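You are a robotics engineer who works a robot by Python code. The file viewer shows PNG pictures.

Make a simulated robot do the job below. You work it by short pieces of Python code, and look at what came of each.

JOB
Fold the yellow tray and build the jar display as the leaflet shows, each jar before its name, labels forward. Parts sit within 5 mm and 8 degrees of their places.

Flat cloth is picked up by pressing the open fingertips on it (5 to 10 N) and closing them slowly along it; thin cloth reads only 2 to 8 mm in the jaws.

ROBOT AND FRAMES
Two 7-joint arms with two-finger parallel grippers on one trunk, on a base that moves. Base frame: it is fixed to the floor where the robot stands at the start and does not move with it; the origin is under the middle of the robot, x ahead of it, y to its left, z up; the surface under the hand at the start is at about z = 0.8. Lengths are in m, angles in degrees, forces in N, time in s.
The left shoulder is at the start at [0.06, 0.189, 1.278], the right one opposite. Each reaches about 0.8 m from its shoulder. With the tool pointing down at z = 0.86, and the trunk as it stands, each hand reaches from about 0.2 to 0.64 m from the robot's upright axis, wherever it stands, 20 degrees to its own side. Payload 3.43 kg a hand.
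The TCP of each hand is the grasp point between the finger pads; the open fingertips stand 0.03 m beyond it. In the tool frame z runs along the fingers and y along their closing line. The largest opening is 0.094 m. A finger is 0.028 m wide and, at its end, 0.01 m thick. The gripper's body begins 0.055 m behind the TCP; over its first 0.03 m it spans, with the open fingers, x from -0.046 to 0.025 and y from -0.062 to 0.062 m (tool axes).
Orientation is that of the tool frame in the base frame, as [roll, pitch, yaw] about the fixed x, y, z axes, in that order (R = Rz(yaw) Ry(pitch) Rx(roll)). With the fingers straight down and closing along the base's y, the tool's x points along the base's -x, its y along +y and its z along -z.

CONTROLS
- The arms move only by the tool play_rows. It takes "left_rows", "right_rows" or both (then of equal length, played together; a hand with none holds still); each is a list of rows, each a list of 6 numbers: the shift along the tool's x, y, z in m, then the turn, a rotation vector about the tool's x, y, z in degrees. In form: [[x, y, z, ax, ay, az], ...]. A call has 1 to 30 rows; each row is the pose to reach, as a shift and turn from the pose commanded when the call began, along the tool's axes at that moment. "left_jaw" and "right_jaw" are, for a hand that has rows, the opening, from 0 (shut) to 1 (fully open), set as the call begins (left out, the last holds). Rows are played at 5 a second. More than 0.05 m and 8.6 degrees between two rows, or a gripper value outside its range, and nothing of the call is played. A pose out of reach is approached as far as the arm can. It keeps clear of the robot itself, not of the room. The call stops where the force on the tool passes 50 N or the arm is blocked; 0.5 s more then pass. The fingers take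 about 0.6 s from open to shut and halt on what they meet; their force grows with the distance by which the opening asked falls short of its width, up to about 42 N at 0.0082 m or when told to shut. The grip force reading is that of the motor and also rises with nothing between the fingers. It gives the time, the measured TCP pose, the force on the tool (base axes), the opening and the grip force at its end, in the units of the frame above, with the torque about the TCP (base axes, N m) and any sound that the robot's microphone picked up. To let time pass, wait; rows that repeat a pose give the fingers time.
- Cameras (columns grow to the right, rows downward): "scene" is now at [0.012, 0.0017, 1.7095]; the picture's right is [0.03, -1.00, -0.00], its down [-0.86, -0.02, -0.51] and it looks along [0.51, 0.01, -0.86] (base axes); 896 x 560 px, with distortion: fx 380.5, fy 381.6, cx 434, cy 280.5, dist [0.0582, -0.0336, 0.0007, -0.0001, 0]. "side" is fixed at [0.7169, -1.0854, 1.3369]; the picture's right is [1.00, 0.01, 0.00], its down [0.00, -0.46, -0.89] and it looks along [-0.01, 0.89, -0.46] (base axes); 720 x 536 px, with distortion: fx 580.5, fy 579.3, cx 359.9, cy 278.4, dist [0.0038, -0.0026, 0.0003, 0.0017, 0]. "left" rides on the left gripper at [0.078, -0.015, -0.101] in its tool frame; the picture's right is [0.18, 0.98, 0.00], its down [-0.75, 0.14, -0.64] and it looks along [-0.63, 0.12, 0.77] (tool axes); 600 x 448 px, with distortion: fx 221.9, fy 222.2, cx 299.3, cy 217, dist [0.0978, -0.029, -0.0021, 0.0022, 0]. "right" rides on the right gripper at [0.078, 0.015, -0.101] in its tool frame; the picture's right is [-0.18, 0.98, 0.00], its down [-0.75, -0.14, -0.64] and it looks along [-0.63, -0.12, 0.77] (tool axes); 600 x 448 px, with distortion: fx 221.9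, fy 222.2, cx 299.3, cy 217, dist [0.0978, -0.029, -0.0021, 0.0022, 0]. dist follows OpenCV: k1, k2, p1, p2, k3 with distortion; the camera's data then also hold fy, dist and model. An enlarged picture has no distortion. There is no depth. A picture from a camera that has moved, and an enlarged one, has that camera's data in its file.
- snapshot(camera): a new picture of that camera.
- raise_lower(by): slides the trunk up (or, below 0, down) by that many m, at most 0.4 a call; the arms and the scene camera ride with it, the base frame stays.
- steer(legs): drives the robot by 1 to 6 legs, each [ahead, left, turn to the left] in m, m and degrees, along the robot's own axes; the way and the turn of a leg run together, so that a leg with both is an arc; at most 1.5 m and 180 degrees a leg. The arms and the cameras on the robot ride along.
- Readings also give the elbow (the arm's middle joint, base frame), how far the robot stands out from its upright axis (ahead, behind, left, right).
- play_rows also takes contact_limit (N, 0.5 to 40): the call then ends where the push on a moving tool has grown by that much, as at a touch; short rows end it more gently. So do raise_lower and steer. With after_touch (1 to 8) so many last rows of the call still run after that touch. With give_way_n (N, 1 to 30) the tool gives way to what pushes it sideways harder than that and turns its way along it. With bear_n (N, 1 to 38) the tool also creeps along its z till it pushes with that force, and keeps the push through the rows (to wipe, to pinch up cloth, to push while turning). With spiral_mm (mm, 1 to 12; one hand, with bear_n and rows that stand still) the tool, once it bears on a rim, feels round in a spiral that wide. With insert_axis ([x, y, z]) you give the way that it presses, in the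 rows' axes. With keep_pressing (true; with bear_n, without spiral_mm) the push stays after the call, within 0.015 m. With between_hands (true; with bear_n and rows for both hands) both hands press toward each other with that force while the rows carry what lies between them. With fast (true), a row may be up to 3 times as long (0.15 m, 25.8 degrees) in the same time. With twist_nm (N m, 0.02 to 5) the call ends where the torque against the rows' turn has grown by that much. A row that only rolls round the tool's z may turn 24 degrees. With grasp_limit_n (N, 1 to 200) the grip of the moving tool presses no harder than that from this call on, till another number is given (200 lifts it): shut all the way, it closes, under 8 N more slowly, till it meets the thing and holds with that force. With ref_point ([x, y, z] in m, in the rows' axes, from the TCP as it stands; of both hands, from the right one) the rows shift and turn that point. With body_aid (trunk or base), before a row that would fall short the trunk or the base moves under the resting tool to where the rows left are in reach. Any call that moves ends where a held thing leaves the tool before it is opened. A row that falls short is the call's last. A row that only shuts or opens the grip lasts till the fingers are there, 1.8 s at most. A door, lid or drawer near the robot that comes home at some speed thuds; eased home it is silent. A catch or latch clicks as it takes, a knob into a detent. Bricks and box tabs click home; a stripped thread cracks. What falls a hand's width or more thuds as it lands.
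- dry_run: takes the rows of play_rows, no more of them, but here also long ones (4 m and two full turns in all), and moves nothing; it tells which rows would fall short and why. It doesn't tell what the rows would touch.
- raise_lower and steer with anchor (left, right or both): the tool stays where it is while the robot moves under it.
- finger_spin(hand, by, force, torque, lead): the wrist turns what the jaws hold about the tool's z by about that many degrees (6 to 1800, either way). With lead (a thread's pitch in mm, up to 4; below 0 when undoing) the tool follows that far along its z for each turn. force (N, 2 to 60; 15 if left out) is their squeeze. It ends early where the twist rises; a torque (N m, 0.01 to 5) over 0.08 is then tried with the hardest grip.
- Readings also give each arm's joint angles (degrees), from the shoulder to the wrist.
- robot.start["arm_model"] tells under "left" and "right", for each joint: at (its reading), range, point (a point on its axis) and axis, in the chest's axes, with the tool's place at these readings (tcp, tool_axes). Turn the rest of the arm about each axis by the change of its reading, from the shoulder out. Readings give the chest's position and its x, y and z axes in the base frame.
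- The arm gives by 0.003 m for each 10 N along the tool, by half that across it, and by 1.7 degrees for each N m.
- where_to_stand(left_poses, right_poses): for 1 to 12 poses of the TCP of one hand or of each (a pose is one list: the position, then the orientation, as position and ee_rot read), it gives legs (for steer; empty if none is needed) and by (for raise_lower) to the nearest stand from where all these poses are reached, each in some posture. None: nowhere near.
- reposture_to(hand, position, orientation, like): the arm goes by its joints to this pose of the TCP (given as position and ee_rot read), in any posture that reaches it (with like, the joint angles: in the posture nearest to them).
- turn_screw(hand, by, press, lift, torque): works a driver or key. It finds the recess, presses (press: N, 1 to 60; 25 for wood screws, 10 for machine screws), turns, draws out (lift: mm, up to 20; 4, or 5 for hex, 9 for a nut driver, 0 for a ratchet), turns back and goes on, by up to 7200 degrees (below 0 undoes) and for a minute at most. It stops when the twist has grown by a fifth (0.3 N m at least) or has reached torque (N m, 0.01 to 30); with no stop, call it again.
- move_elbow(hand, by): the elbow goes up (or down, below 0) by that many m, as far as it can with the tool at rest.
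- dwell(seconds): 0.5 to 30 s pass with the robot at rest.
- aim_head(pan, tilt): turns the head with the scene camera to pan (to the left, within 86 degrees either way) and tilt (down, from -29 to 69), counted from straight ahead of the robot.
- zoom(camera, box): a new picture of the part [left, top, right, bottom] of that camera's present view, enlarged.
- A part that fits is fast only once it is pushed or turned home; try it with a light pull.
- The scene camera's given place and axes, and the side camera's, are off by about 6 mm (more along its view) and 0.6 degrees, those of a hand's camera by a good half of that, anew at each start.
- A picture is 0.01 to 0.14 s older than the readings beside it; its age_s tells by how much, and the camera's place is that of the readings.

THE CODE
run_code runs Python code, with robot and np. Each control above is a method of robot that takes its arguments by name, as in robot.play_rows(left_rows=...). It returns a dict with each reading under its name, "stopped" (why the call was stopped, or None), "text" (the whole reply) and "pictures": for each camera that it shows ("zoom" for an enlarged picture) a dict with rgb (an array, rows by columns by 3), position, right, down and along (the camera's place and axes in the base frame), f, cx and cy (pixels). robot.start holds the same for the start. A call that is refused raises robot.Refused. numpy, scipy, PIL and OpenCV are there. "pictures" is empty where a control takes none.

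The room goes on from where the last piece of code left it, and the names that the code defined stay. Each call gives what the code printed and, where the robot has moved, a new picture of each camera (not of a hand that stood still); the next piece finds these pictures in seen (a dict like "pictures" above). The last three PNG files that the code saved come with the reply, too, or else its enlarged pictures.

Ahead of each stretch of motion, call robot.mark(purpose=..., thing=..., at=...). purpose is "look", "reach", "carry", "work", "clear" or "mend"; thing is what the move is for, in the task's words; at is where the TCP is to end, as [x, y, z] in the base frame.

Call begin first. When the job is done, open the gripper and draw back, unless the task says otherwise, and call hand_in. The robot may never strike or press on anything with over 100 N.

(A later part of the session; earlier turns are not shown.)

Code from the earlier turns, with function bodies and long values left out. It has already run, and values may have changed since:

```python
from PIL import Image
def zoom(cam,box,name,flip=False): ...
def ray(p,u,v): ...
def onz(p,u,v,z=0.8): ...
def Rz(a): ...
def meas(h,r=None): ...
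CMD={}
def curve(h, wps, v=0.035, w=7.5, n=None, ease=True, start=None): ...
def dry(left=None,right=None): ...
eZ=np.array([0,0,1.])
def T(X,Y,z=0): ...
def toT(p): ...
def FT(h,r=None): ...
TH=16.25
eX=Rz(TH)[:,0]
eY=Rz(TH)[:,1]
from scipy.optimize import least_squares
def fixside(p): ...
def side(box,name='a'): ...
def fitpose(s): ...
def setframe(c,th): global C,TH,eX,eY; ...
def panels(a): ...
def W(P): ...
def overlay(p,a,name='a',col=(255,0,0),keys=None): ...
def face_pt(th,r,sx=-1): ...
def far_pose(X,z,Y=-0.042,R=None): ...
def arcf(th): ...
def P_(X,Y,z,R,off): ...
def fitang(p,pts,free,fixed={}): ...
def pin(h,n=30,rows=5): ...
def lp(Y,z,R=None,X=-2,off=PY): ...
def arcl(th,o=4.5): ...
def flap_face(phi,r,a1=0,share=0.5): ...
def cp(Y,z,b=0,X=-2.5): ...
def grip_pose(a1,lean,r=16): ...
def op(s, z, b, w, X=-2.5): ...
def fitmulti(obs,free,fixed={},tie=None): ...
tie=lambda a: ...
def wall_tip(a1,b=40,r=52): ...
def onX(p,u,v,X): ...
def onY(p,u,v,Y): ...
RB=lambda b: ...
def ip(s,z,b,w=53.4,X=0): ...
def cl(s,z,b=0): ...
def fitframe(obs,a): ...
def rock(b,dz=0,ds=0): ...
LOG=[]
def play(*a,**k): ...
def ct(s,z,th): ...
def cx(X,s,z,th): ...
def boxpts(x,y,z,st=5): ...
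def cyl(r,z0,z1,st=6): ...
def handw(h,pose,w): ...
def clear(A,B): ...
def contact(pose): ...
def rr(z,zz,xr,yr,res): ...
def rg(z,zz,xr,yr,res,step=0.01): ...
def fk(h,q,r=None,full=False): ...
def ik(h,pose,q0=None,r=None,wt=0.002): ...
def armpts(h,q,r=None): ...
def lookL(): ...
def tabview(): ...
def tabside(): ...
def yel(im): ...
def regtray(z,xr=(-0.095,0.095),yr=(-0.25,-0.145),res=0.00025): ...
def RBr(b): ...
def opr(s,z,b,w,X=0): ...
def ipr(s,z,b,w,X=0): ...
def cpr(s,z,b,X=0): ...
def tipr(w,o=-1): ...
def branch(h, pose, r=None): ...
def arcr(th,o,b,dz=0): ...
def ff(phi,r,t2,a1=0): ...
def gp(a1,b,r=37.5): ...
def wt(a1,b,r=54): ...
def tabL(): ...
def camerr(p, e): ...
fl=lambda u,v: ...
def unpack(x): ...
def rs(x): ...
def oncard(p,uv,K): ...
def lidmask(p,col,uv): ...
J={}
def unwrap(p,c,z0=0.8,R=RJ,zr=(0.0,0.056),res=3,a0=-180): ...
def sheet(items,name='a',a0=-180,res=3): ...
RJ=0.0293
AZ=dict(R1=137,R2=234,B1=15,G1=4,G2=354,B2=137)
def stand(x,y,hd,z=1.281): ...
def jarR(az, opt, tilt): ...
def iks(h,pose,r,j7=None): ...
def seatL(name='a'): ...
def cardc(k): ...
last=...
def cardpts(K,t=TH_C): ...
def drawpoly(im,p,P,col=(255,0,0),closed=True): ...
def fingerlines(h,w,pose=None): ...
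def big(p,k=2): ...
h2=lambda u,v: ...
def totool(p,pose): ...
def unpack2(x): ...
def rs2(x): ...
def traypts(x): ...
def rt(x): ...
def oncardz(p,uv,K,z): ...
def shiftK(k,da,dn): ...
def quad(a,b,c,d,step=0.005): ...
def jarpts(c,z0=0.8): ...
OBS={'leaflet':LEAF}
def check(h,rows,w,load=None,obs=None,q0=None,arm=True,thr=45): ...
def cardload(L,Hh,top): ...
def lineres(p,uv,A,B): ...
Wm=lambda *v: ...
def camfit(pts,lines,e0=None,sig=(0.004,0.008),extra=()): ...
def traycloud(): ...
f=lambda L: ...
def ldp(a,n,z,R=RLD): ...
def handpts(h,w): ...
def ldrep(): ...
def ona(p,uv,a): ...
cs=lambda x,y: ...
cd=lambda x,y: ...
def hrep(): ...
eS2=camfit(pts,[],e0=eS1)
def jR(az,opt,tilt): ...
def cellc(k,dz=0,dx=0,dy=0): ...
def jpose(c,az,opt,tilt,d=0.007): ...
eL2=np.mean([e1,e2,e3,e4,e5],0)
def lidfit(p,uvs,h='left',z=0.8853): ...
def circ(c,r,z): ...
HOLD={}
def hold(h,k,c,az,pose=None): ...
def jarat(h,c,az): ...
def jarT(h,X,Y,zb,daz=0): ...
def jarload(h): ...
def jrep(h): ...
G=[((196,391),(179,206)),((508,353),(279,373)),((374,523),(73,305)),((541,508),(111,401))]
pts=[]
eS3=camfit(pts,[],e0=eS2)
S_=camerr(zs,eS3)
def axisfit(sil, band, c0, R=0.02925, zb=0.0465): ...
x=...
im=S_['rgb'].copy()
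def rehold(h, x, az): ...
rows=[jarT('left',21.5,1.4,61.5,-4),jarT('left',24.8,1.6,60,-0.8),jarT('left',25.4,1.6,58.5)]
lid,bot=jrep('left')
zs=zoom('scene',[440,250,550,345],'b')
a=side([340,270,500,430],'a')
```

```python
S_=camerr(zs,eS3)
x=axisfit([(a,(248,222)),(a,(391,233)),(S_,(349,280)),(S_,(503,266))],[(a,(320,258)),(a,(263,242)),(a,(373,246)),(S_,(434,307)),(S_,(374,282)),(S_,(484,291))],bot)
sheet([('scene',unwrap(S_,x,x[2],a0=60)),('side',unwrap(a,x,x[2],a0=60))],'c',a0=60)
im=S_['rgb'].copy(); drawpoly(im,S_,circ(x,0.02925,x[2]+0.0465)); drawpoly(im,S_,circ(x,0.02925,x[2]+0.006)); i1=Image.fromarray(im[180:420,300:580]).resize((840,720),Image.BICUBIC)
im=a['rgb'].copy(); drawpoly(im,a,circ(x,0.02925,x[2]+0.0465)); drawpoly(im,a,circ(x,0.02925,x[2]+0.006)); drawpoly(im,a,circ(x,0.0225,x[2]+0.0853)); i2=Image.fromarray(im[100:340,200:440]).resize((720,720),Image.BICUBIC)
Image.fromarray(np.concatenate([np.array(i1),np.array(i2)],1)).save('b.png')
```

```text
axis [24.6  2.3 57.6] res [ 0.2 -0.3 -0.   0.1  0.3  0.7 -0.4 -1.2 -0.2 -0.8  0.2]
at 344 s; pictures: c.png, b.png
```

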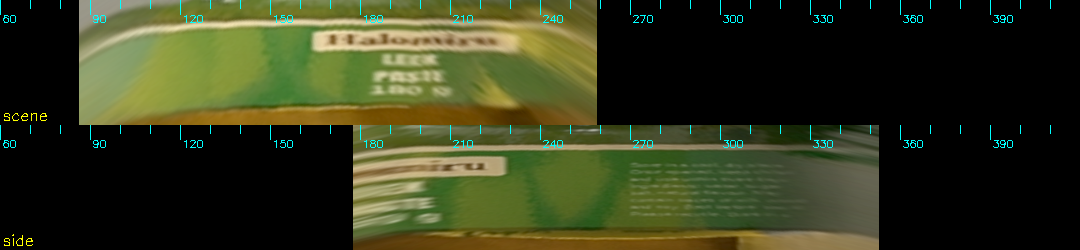

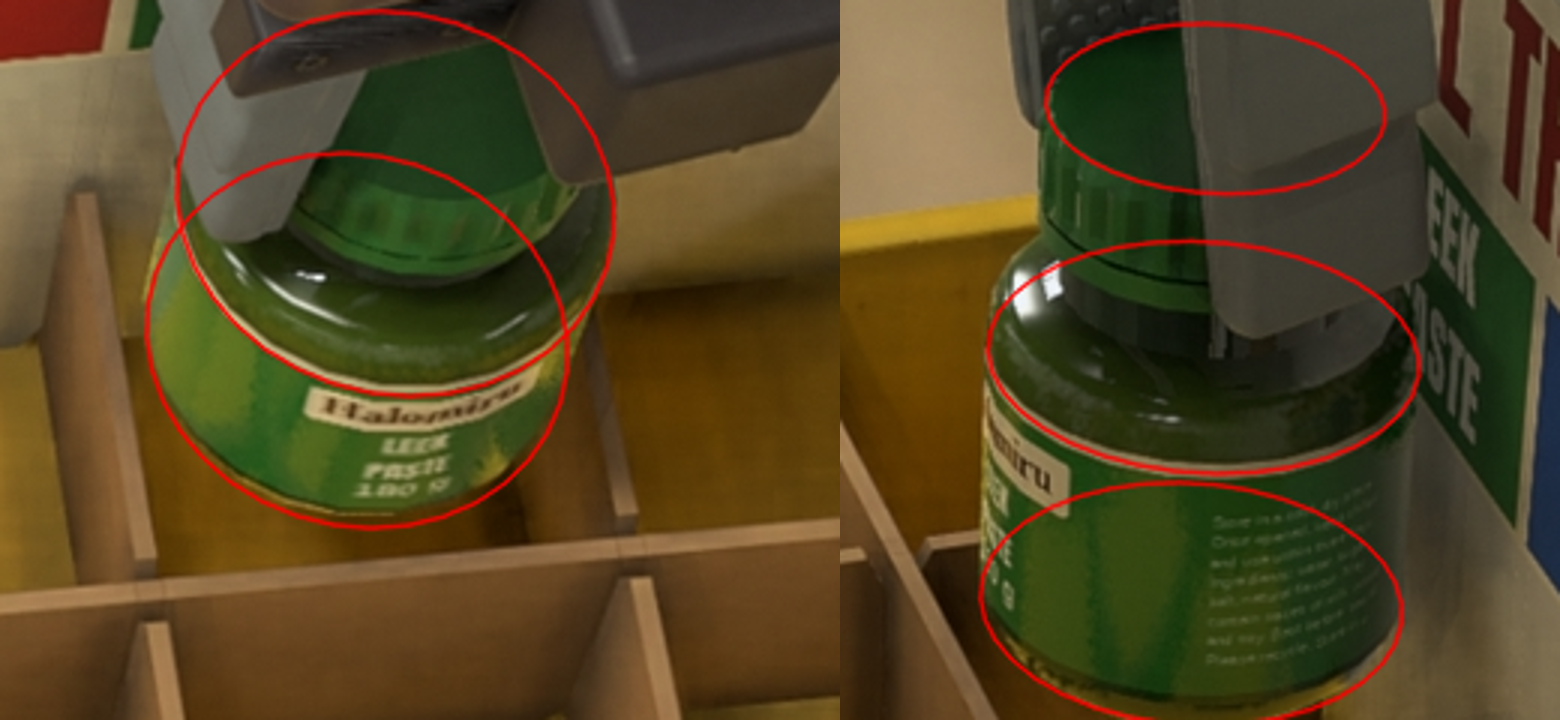

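```python
rows=[jarT('left',25.9,1.1,z) for z in (54,49,44,39,34,29,24,19,14,10,7,5,3,1,-1)]
r=play(left=rows,contact_limit=4); lid,bot=jrep('left')
zs=zoom('scene',[440,250,550,345],'b'); a=side([340,270,500,430],'a')
```

```text
t 347.5 stopped: stopped in row 15 (left hand): the force on the tool changed by as much as was asked; the commanded pose now lies on the row's line, as far along as the tool got
  left [ 0.7746 -0.4095  0.9039] [-179.8, -8.3, 25.1] F [0.2, -0.9, -1.4] T [-0.01, -0.02, 0.01] open 0.045 grip 24.2
  right [ 0.5866 -0.7244  0.9786] [-180.0, 0.0, 179.9] F [-0.5, -0.2, -0.1] T [-0.01, 0.01, 0.0] open 0.0245 grip 0.0
  > left joints allow a turn about the tool's z of: [60.0, -280.0]
  > stops so far: 2, the hardest at 65 N
  > stopped in row 15 (left hand): the force on the tool changed by as much as was asked; the commanded pose now lies on the row's line, as far along as the tool got
lid [24.   0.6 86.1] bottom [24.4  1.   0.8] az -0.3 F [-0.1 -0.9 -1.4] stopped in row 15 (left hand): the force on the tool changed by as much as was asked; the commanded pose now lies on the row's line, as far along as the tool got
at 348 s; pictures: scene, left, side, b.png, a.png
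```

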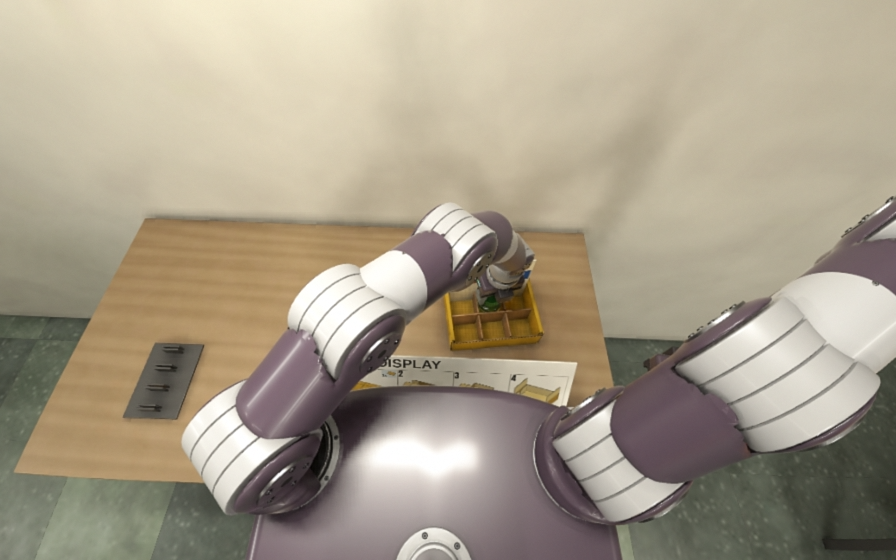

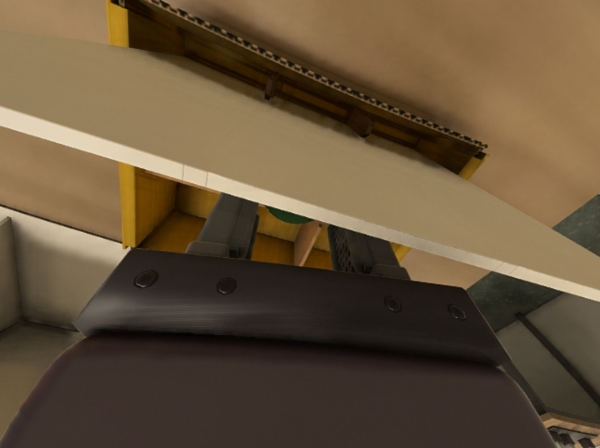

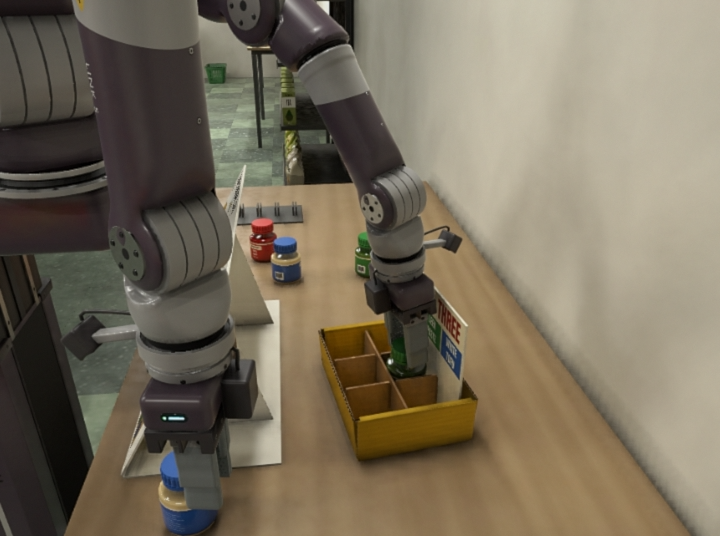

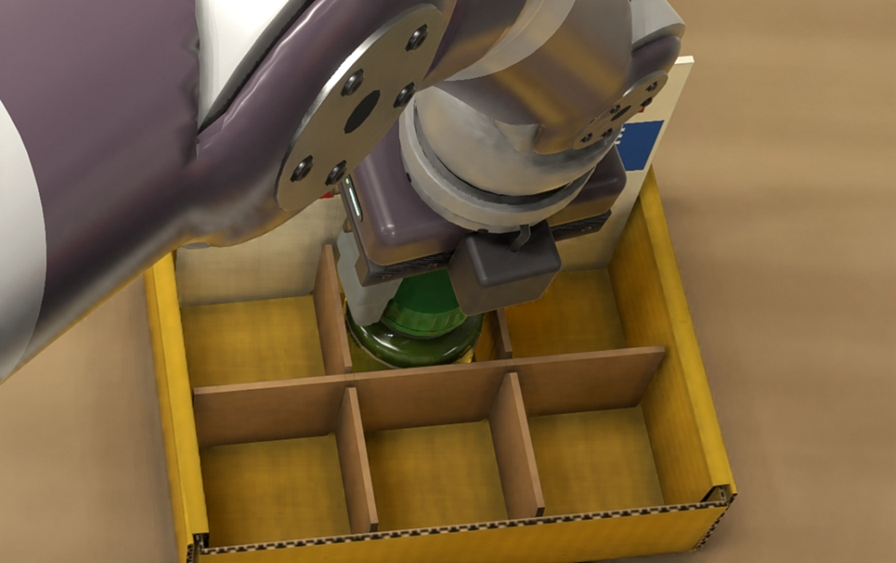

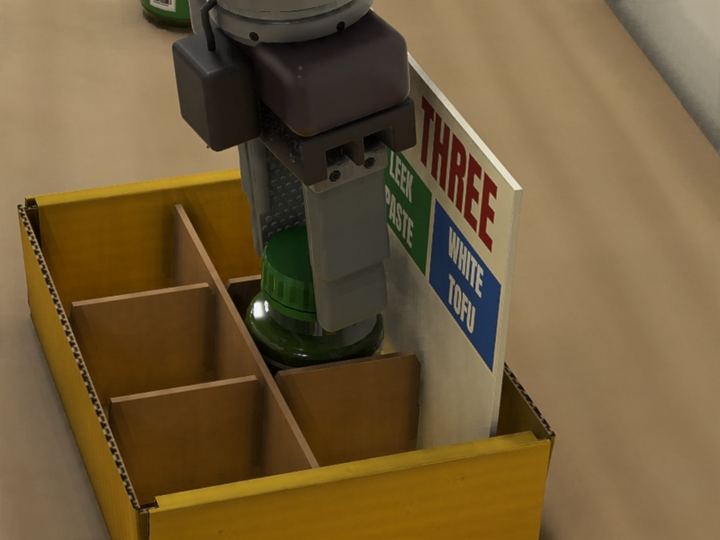

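```python
a=side([235,210,325,290],'a'); a2=side([130,440,250,536],'b')
```

```text
at 348 s; pictures: a.png, b.png
```

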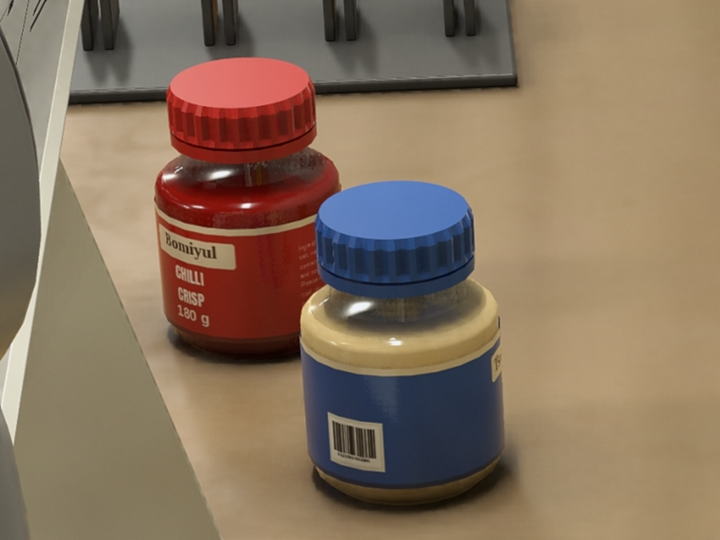

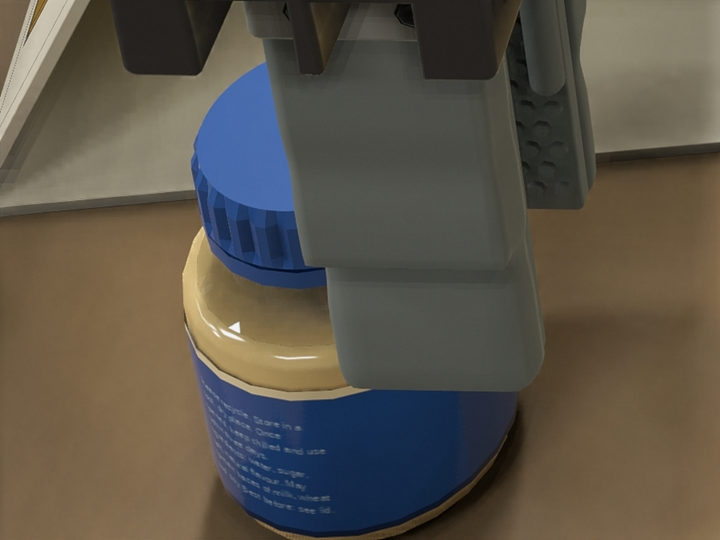

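```python
def basefit(p,sil,band,c0):
    def rs(x):
        o=[]
        for uv in sil:
            o_,d=ray(p,*uv); n=np.cross(d,eZ); n/=np.linalg.norm(n); o.append(abs((np.r_[x[:2],0]-o_)@n)-0.02925)
        for uv in band:
            P=onz(p,*uv,0.8465); o.append(0.5*(np.hypot(*(P[:2]-x[:2]))-0.02925))
        return np.array(o)*1000
    so=least_squares(rs,np.array(c0[:2],float)); print(np.round(so.x,4),'was',c0[:2],np.round(so.fun,1)); return np.r_[so.x,0.8853]
cb=basefit(a,[(301,345),(501,338)],[(400,372),(330,361),(470,358)],J['B1'])
cr=basefit(a,[(155,208),(341,200)],[(245,233),(185,227),(300,223)],J['R2'])
cb2=basefit(a2,[(188,335)],[(295,397),(230,383),(350,392)],J['B2'])
sheet([('B1',unwrap(a,cb,a0=100)),('R2',unwrap(a,cr,a0=100)),('B2',unwrap(a2,cb2,a0=100))],'c',a0=100)
```

```text
[ 0.5578 -0.0415] was [ 0.5579 -0.0429] [ 0.1 -0.1  0.1 -0.4  0.2]
[0.4965 0.0566] was [0.4974 0.0552] [-0.1 -0.1  0.1  0.1 -0.2]
[ 0.5258 -0.63  ] was [ 0.5256 -0.6311] [-0.  -0.1  0.1 -0. ]
at 348 s; pictures: c.png
```

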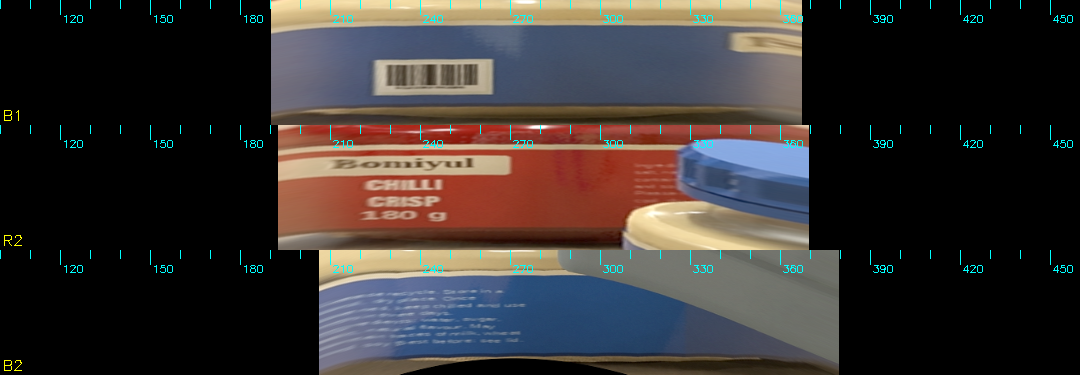

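```python
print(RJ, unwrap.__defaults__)
sheet([('B1',unwrap(a,cb,R=0.0294,a0=100)),('R2',unwrap(a,cr,R=0.0294,a0=100)),('B2',unwrap(a2,cb2,R=0.0294,a0=100))],'c',a0=100)
```

```text
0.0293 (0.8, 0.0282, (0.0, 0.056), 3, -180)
at 348 s; pictures: c.png
```

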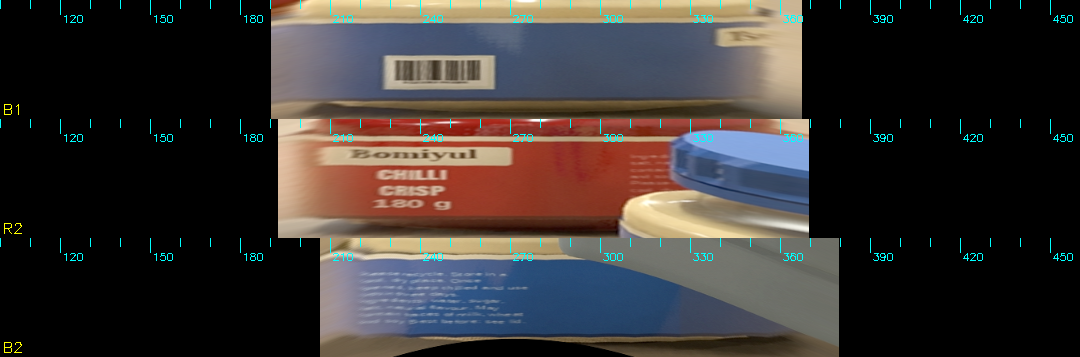

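```python
unwrap.__defaults__=(0.8,0.0294,(0.0,0.056),3,-180)
J['B1']=np.array([0.5578,-0.0420,0.8853]); J['R2']=np.array([0.4968,0.0560,0.8853]); J['B2']=np.array([0.5257,-0.6303,0.8853])
AZ.update(B1=10.5,R2=238,B2=147,G1=0.5)
for k in ('B1','R2','B2','G1'): OBS[k]=jarpts(J[k])
OBS['in G2']=jarpts(T(0.025,0.001),0.8028)
CMD['left']=jarT('left',25.9,1.1,2.0)
p0,R0_=CMD['left']
robot.mark(purpose='clear',thing='green leek paste jar',at=[float(x) for x in p0+[0,0,0.04]])
r=play(left=[CMD['left']],left_jaw=0.66,quiet=True); print(r['left_opening'])
k='B1'; pk=jpose(J[k],AZ[k],'B',8)
lift=[(p0+[0,0,z]-eX*z*0.12,R0_) for z in (0.010,0.028)]
jp=lambda c,az:jpose(c,az,'B',8)
wps=[(p0-eX*0.012+eY*0.012+[0,0,0.05],Rz(3)@R0_),jp(T(-0.012,0.12,0.15),250),jp([0.665,-0.14,0.945],310),jp(J[k]+[0.03,-0.005,0.05],362),jp(J[k]+[0.002,0,0.032],370.5)]
rows=lift+curve('left',wps,v=0.04,w=8.2,start=lift[-1],ease=True)+[(pk[0]+[0,0,z],pk[1]) for z in (0.016,0.005,0.0)]
print(len(rows)); check('left',rows,62); dry(left=rows)
```

```text
0.0618
27
{('hand', 'R2'): (np.float64(44.3), 26), ('hand', 'B1'): (np.float64(8.6), 25), ('hand', 'D1'): (np.float64(27.9), 0), ('hand', 'tray'): (np.float64(40.4), 0), ('hand', 'D2'): (np.float64(27.8), 0), ('hand', 'LD'): (np.float64(31.6), 0), ('hand', 'H'): (np.float64(8.7), 0), ('hand', 'in G2'): (np.float64(7.6), 0), ('arm', 'H'): (np.float64(28.7), 0)}
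q end [ 17.4  28.3  63.7  87.5 -14.2   8.5  -1.7   0. ] max err 0.0 j7 range -110 -2 j6 max 31
every row is in reach
at 348 s; pictures: scene, left, side
```

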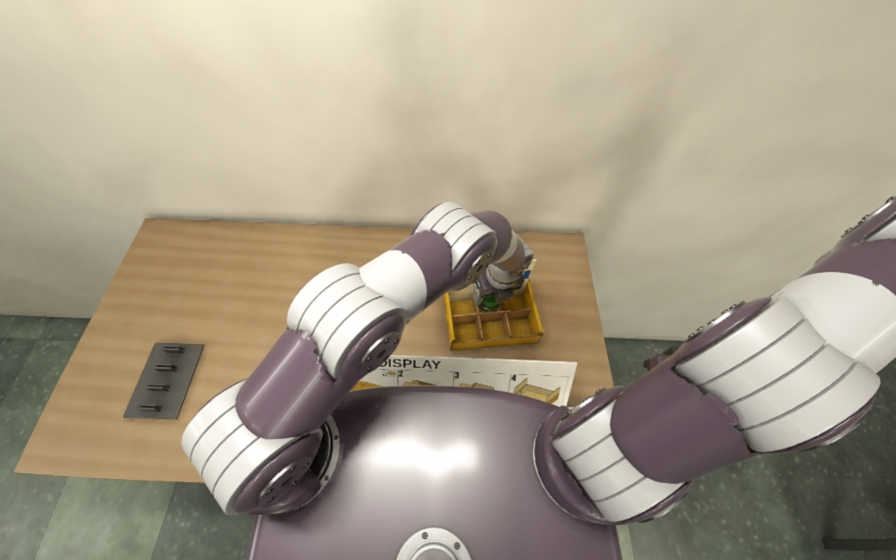

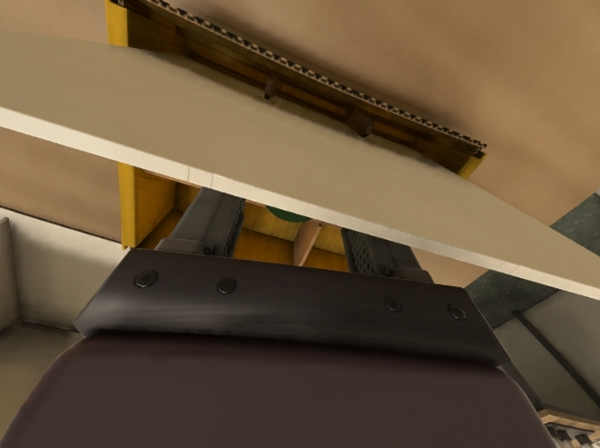

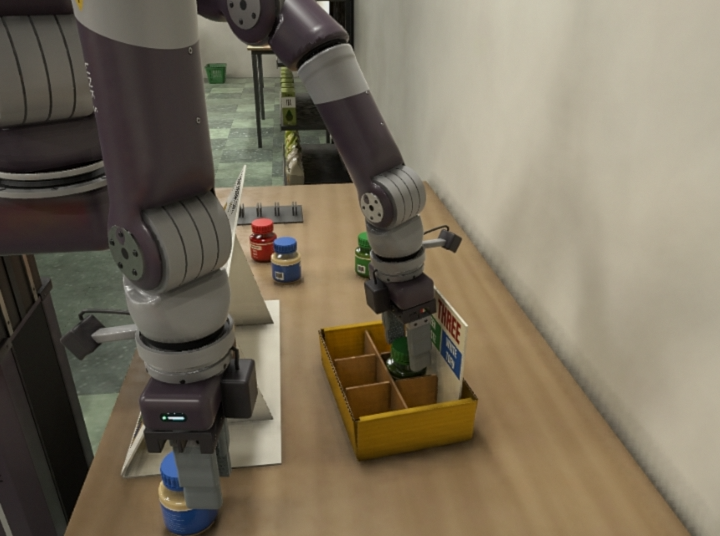

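```python
robot.mark(purpose='reach',thing='blue white tofu jar',at=[float(x) for x in pk[0]])
r=play(left=rows[:-3]+[(pk[0]+[0,0,0.02],pk[1])]); print((meas('left')[0]-CMD['left'][0])*1000)
za=zoom('left',[170,30,430,260],'a'); zs=zoom('scene',[430,240,560,360],'b'); a=side([235,190,345,290],'c')
```

```text
t 353.6 stopped: None
  left [ 0.5575 -0.0417  0.9196] [-179.9, -7.7, -169.5] F [0.2, -0.2, 0.1] T [0.0, 0.04, 0.01] open 0.0618 grip 0.0
  right [ 0.5861 -0.7237  0.9774] [-179.9, 0.0, 179.9] F [-0.5, -1.1, 0.8] T [0.02, -0.01, 0.0] open 0.0245 grip 0.0
  > left joints allow a turn about the tool's z of: [320.0, -180.0]
  > stops so far: 2, the hardest at 65 N
[-3.3105 -0.258  -0.4859]
at 354 s; pictures: scene, left, side, a.png, b.png, c.png
```

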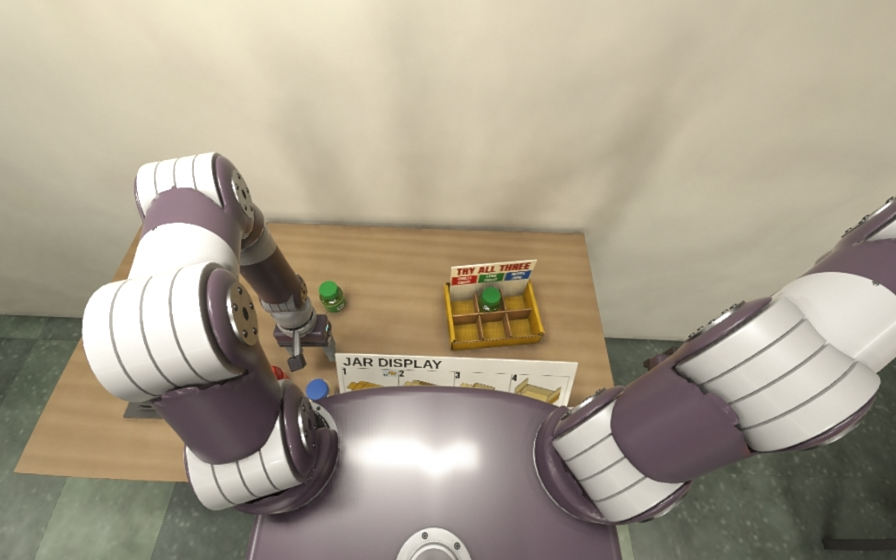

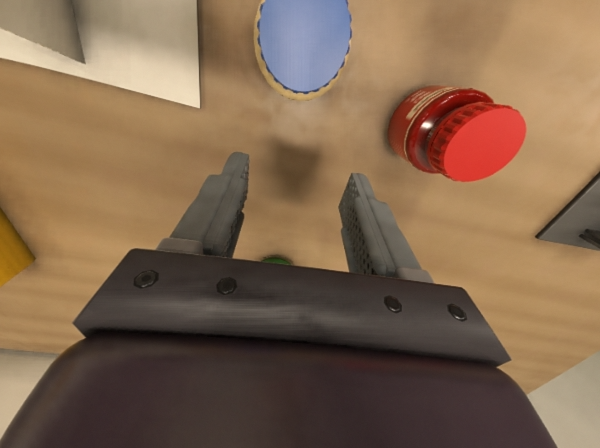

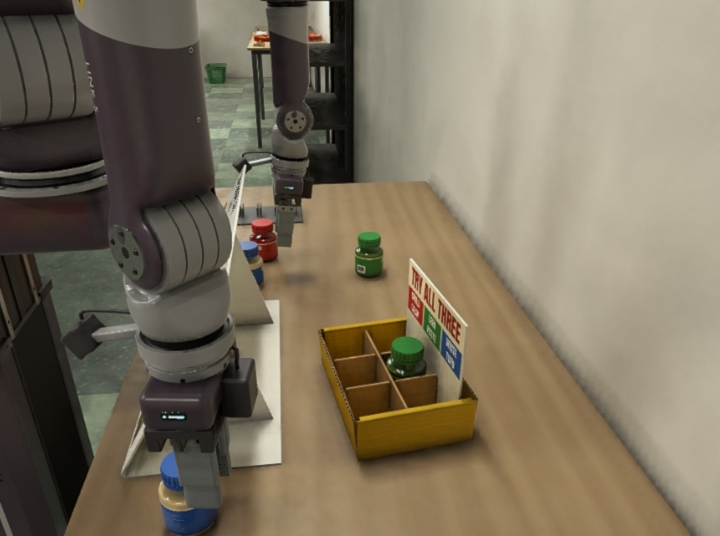

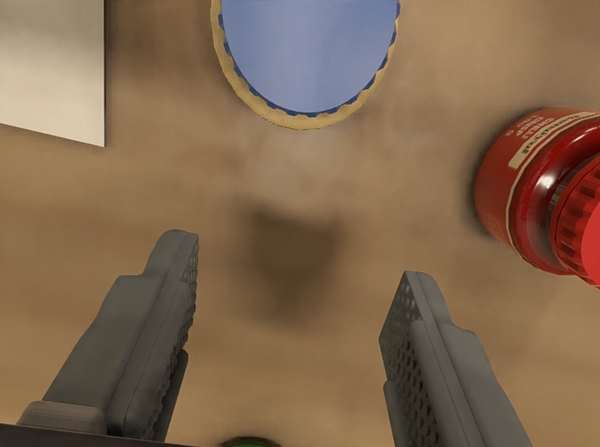

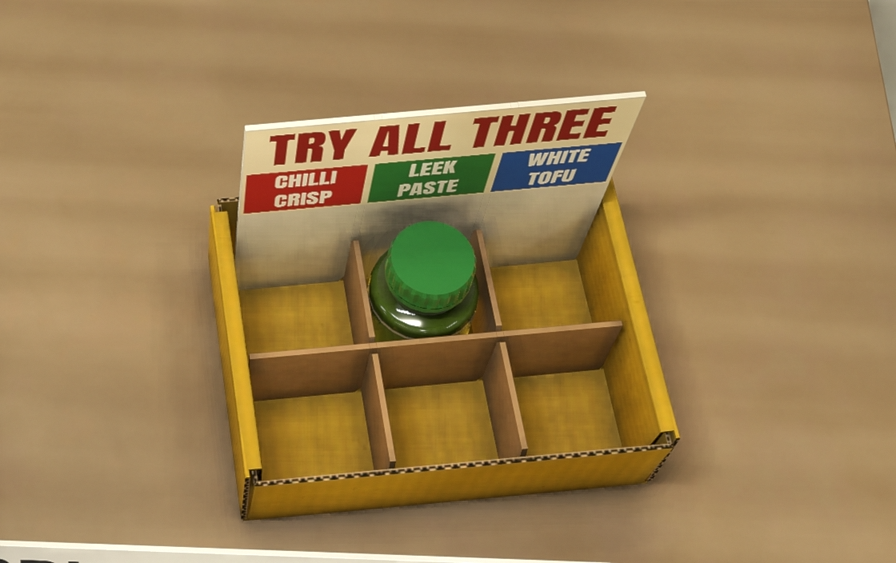

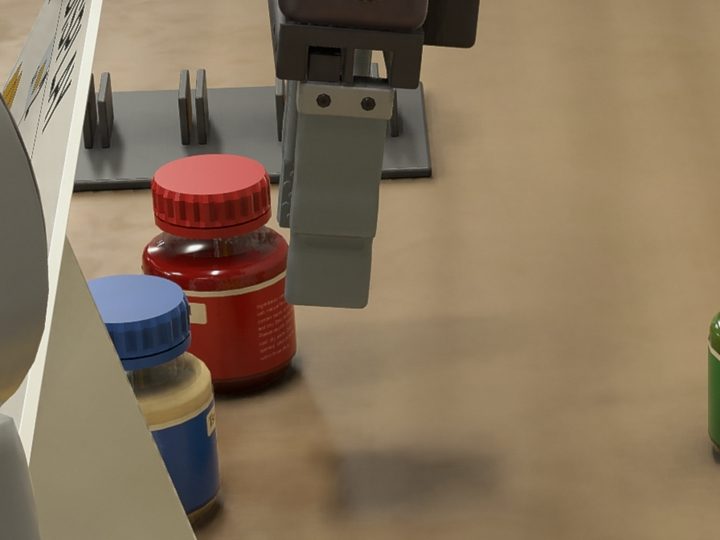

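```python
print(LOG[-1])
za=zoom('left',[220,0,400,135],'a'); zs=zoom('scene',[285,365,350,410],'b'); a=side([225,225,290,295],'c')
```

```text
t: 353.6
left_position: [0.5575, -0.0417, 0.9196]
left_ee_rot: [-179.9, -7.7, -169.5]
left_wrist_force: [0.2, -0.2, 0.1]
left_ft_torque: [0.0, 0.04, 0.01]
left_opening: 0.0618
left_finger_force: 0.0
left_joint angles: [17.4, 24.3, 62.0, 92.9, -13.5, 8.4, -2.5]
left_elbow: [0.5492, -0.0516, 1.3929]
right_position: [0.5861, -0.7237, 0.9774]
right_ee_rot: [-179.9, 0.0, 179.9]
right_wrist_force: [-0.5, -1.1, 0.8]
right_ft_torque: [0.02, -0.01, 0.0]
right_opening: 0.0245
right_finger_force: 0.0
right_joint angles: [56.8, 28.5, 33.9, 117.8, -11.1, -0.3, -36.6]
right_elbow: [0.5601, -0.6985, 1.4559]
left joints allow a turn about the tool's z of: [320.0, -180.0]
trunk travel left (down, up): [-0.845, 0.145]
robot x, y, heading: [0.3177, -0.3496, 9.3]
stands out: [0.371, 0.263, 0.319, 0.476]
chest position: [0.3185, -0.3503, 1.272]
chest axes: [[0.9877, 0.1562, -0.0011], [-0.1562, 0.9877, 0.0005], [0.0012, -0.0003, 1.0]]
head pan, tilt: [1.5, 59.6]
stops so far: 2, the hardest at 65 N
at 354 s; pictures: a.png, b.png, c.png
```

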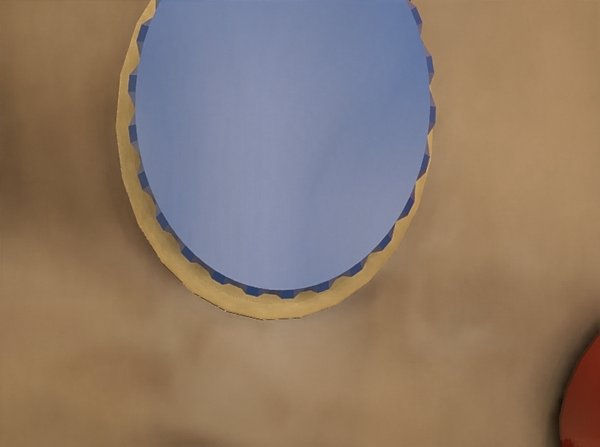

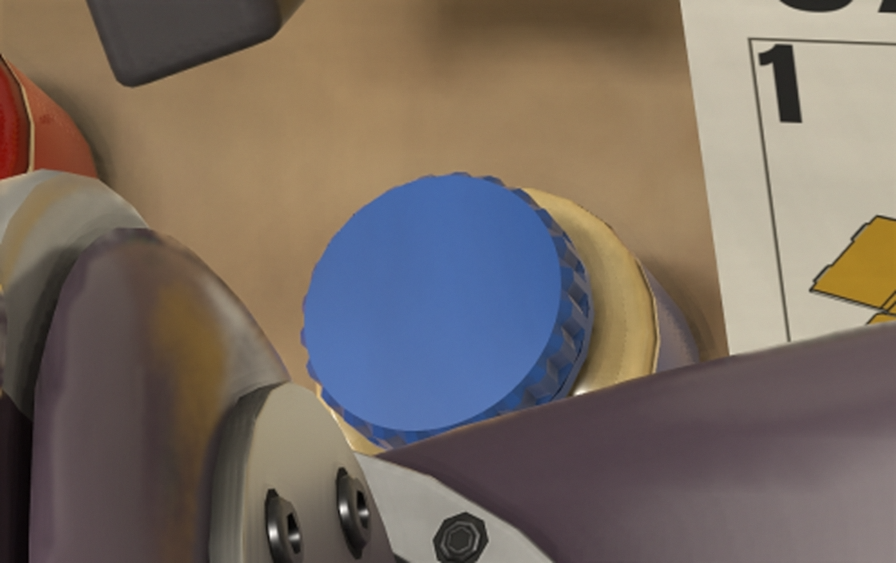

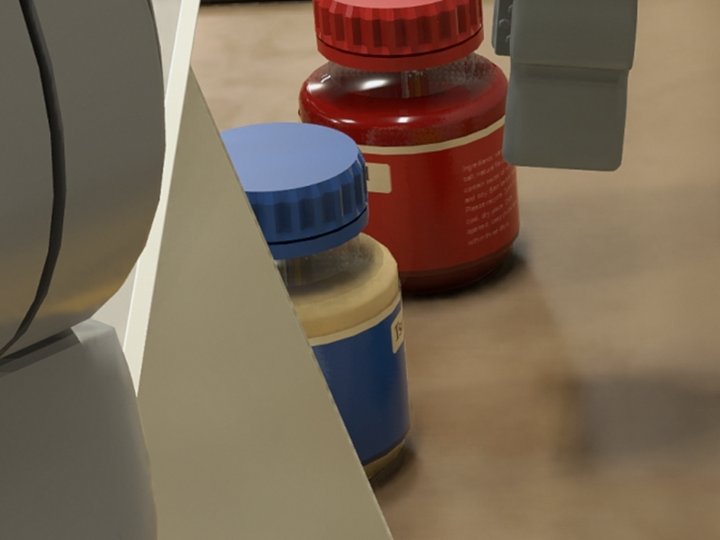

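```python
c1=lidfit(camerr(za,eL2),[(135,110),(428,105),(285,290),(150,20),(413,20),(175,232),(385,240)])
c2=lidfit(camerr(zs,eS3),[(305,330),(561,275),(455,178),(405,431),(520,392),(340,235),(530,205),(330,395)])
c3=lidfit(a,[(359,152),(290,123),(280,192),(235,130),(340,178),(335,131)])
c4=basefit(a,[(402,300),(409,400)],[(320,341),(360,330),(390,312)],c3)
sheet([('B1',unwrap(a,c4,a0=100))],'c',a0=100)
J['B1']=np.r_[np.mean([c2[:2],c3[:2],c4[:2]],0),0.8853]; OBS['B1']=jarpts(J['B1']); print(J['B1'])
for tl in (8,):
    pk=jpose(J['B1'],10.5,'B',tl); check('left',[pk],62,thr=50)
```

```text
lid [ 0.4846 -0.0633  0.8853] r 21.4 res [-0.  -0.2 -0.1  0.2 -0.1 -0.2  0.3] in tool [70.3 -7.9 44.1]
lid [ 0.4843 -0.0634  0.8853] r 21.6 res [ 0.2 -0.3 -0.1 -0.4  0.5 -0.1  0.2  0. ] in tool [70.7 -7.9 44.2]
lid [ 0.4863 -0.066   0.8853] r 21.6 res [-0.4  0.4 -0.3 -0.1  0.6 -0.3] in tool [ 69.2 -10.8  44. ]
[ 0.4856 -0.0647] was [ 0.4863 -0.066 ] [ 0.1 -0.2 -0.2  0.1  0.2]
[ 0.4854 -0.0647  0.8853]
{('hand', 'leaflet'): (np.float64(25.2), 0), ('hand', 'R2'): (np.float64(49.9), 0), ('hand', 'B1'): (np.float64(8.6), 0), ('arm', 'leaflet'): (np.float64(12.6), 0)}
q end [ 20.4   6.6  91.1  84.6 -25.9   5.9   7.1   0. ] max err 0.0 j7 range 7 7 j6 max 6
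at 354 s; pictures: c.png
```

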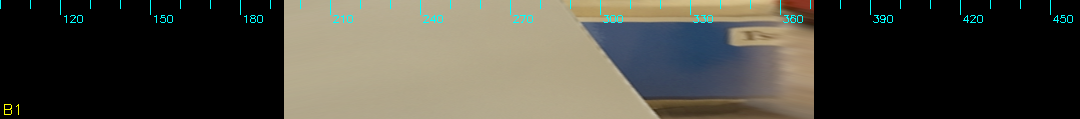

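```python
J['B1']=np.array([0.4851,-0.0641,0.8853]); OBS['B1']=jarpts(J['B1']); AZ['B1']=14
pk=jpose(J['B1'],14,'B',8); p0=CMD['left'][0]
CMD['left']=(p0+[-0.0015,0,0],CMD['left'][1])
rows=curve('left',[((p0+pk[0]+[0,0,0.02])/2+[0,0,0.012],jR(12,'B',8)),(pk[0]+[0,0,0.02],pk[1])],v=0.022)
check('left',rows,62); dry(left=rows+[pk])
robot.mark(purpose='mend',thing='blue white tofu jar',at=[float(x) for x in pk[0]])
r=play(left=rows); print((meas('left')[0]-CMD['left'][0])*1000)
za=zoom('left',[170,30,430,260],'a'); a=side([205,130,325,290],'c')
```

```text
{('hand', 'leaflet'): (np.float64(25.3), 5), ('hand', 'B1'): (np.float64(9.9), 5), ('arm', 'leaflet'): (np.float64(14.4), 5)}
q end [ 21.1   5.9  84.4  92.7 -25.1   5.2   9.    0. ] max err 0.0 j7 range -1 9 j6 max 9
every row is in reach
t 355.0 stopped: None
  left [ 0.4868 -0.064   0.9189] [-180.0, -7.8, -165.8] F [-0.5, 0.8, 0.0] T [0.03, 0.01, 0.02] open 0.0618 grip 0.0
  right [ 0.5856 -0.7239  0.9775] [-179.9, 0.0, 179.9] F [-0.4, -0.4, -0.9] T [0.04, -0.01, 0.0] open 0.0245 grip 0.1
  > left joints allow a turn about the tool's z of: [320.0, -180.0]
  > stops so far: 2, the hardest at 65 N
[-1.2709 -0.6407 -1.1859]
at 355 s; pictures: scene, left, side, a.png, c.png
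```

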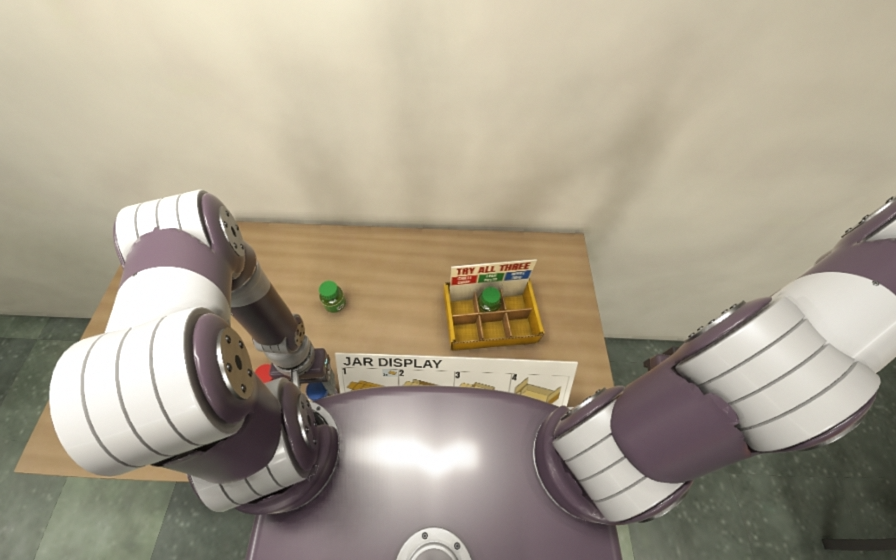

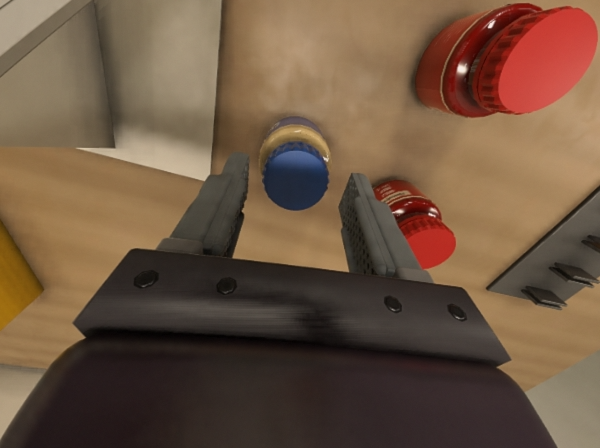

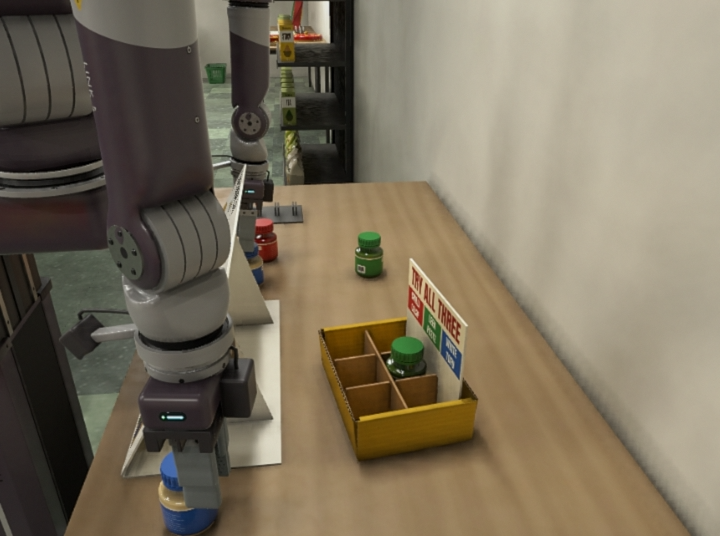

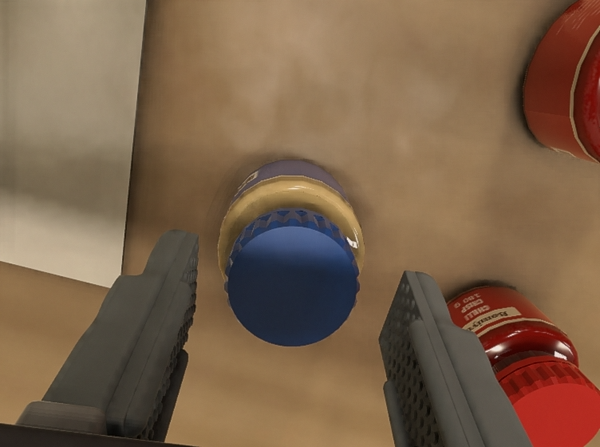

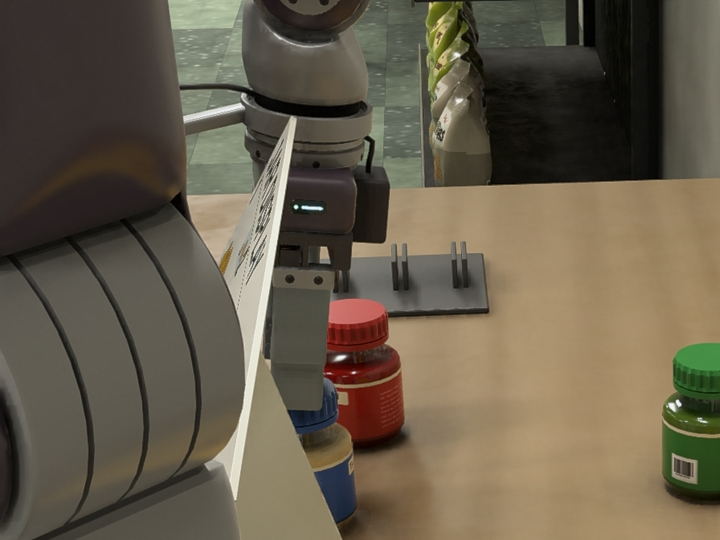

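```python
BIAS=np.array([0.0025,0.0026,0])
c=lidfit(camerr(za,eL2),[(293,226),(229,287),(357,287),(293,346),(248,244),(338,244),(248,330),(338,330)])
zr=zoom('left',[400,0,600,150],'c')
p,R=meas('left'); c=c-R@BIAS; c[2]=0.8853; print(c)
want=jpose(c,14,'B',8); d=want[0]-(p-[0,0,0.0]); d[2]=want[0][2]-CMD['left'][0][2]+0.0005; print(d*1000)
pc=CMD['left'][0]; pk=(pc+d,want[1])
robot.mark(purpose='reach',thing='blue white tofu jar',at=[float(x) for x in pk[0]])
r=play(left=[(pc+d*[0.7,0.7,0.4],pk[1]),(pc+d*[1,1,0.8],pk[1]),pk],quiet=True); print((meas('left')[0]-want[0])*1000)
zb=zoom('left',[170,30,430,260],'b')
r=play(left=[pk],left_jaw=0.0,grasp_limit_n=28)
za=zoom('left',[170,30,430,260],'a')
```

```text
lid [ 0.4842 -0.0634  0.8853] r 21.5 res [ 0.2 -0.1 -0.1 -0.2 -0.  -0.1  0.1  0.2] in tool [-2.3  1.2 33.6]
[ 0.4873 -0.0653  0.8853]
[  3.4522  -0.53   -19.5   ]
[-0.9522  0.23   -2.4859]
t 357.2 stopped: None
  left [ 0.4896 -0.0642  0.8981] [179.9, -7.6, -165.9] F [-0.1, 1.0, 1.2] T [0.01, 0.05, 0.0] open 0.045 grip 24.9
  right [ 0.5847 -0.7244  0.9777] [-179.9, 0.1, 179.9] F [-0.1, 0.2, 0.4] T [0.01, 0.04, 0.0] open 0.0245 grip 0.1
  > left joints allow a turn about the tool's z of: [320.0, -170.0]
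  > stops so far: 2, the hardest at 65 N
at 357 s; pictures: scene, left, side, c.png, b.png, a.png
```

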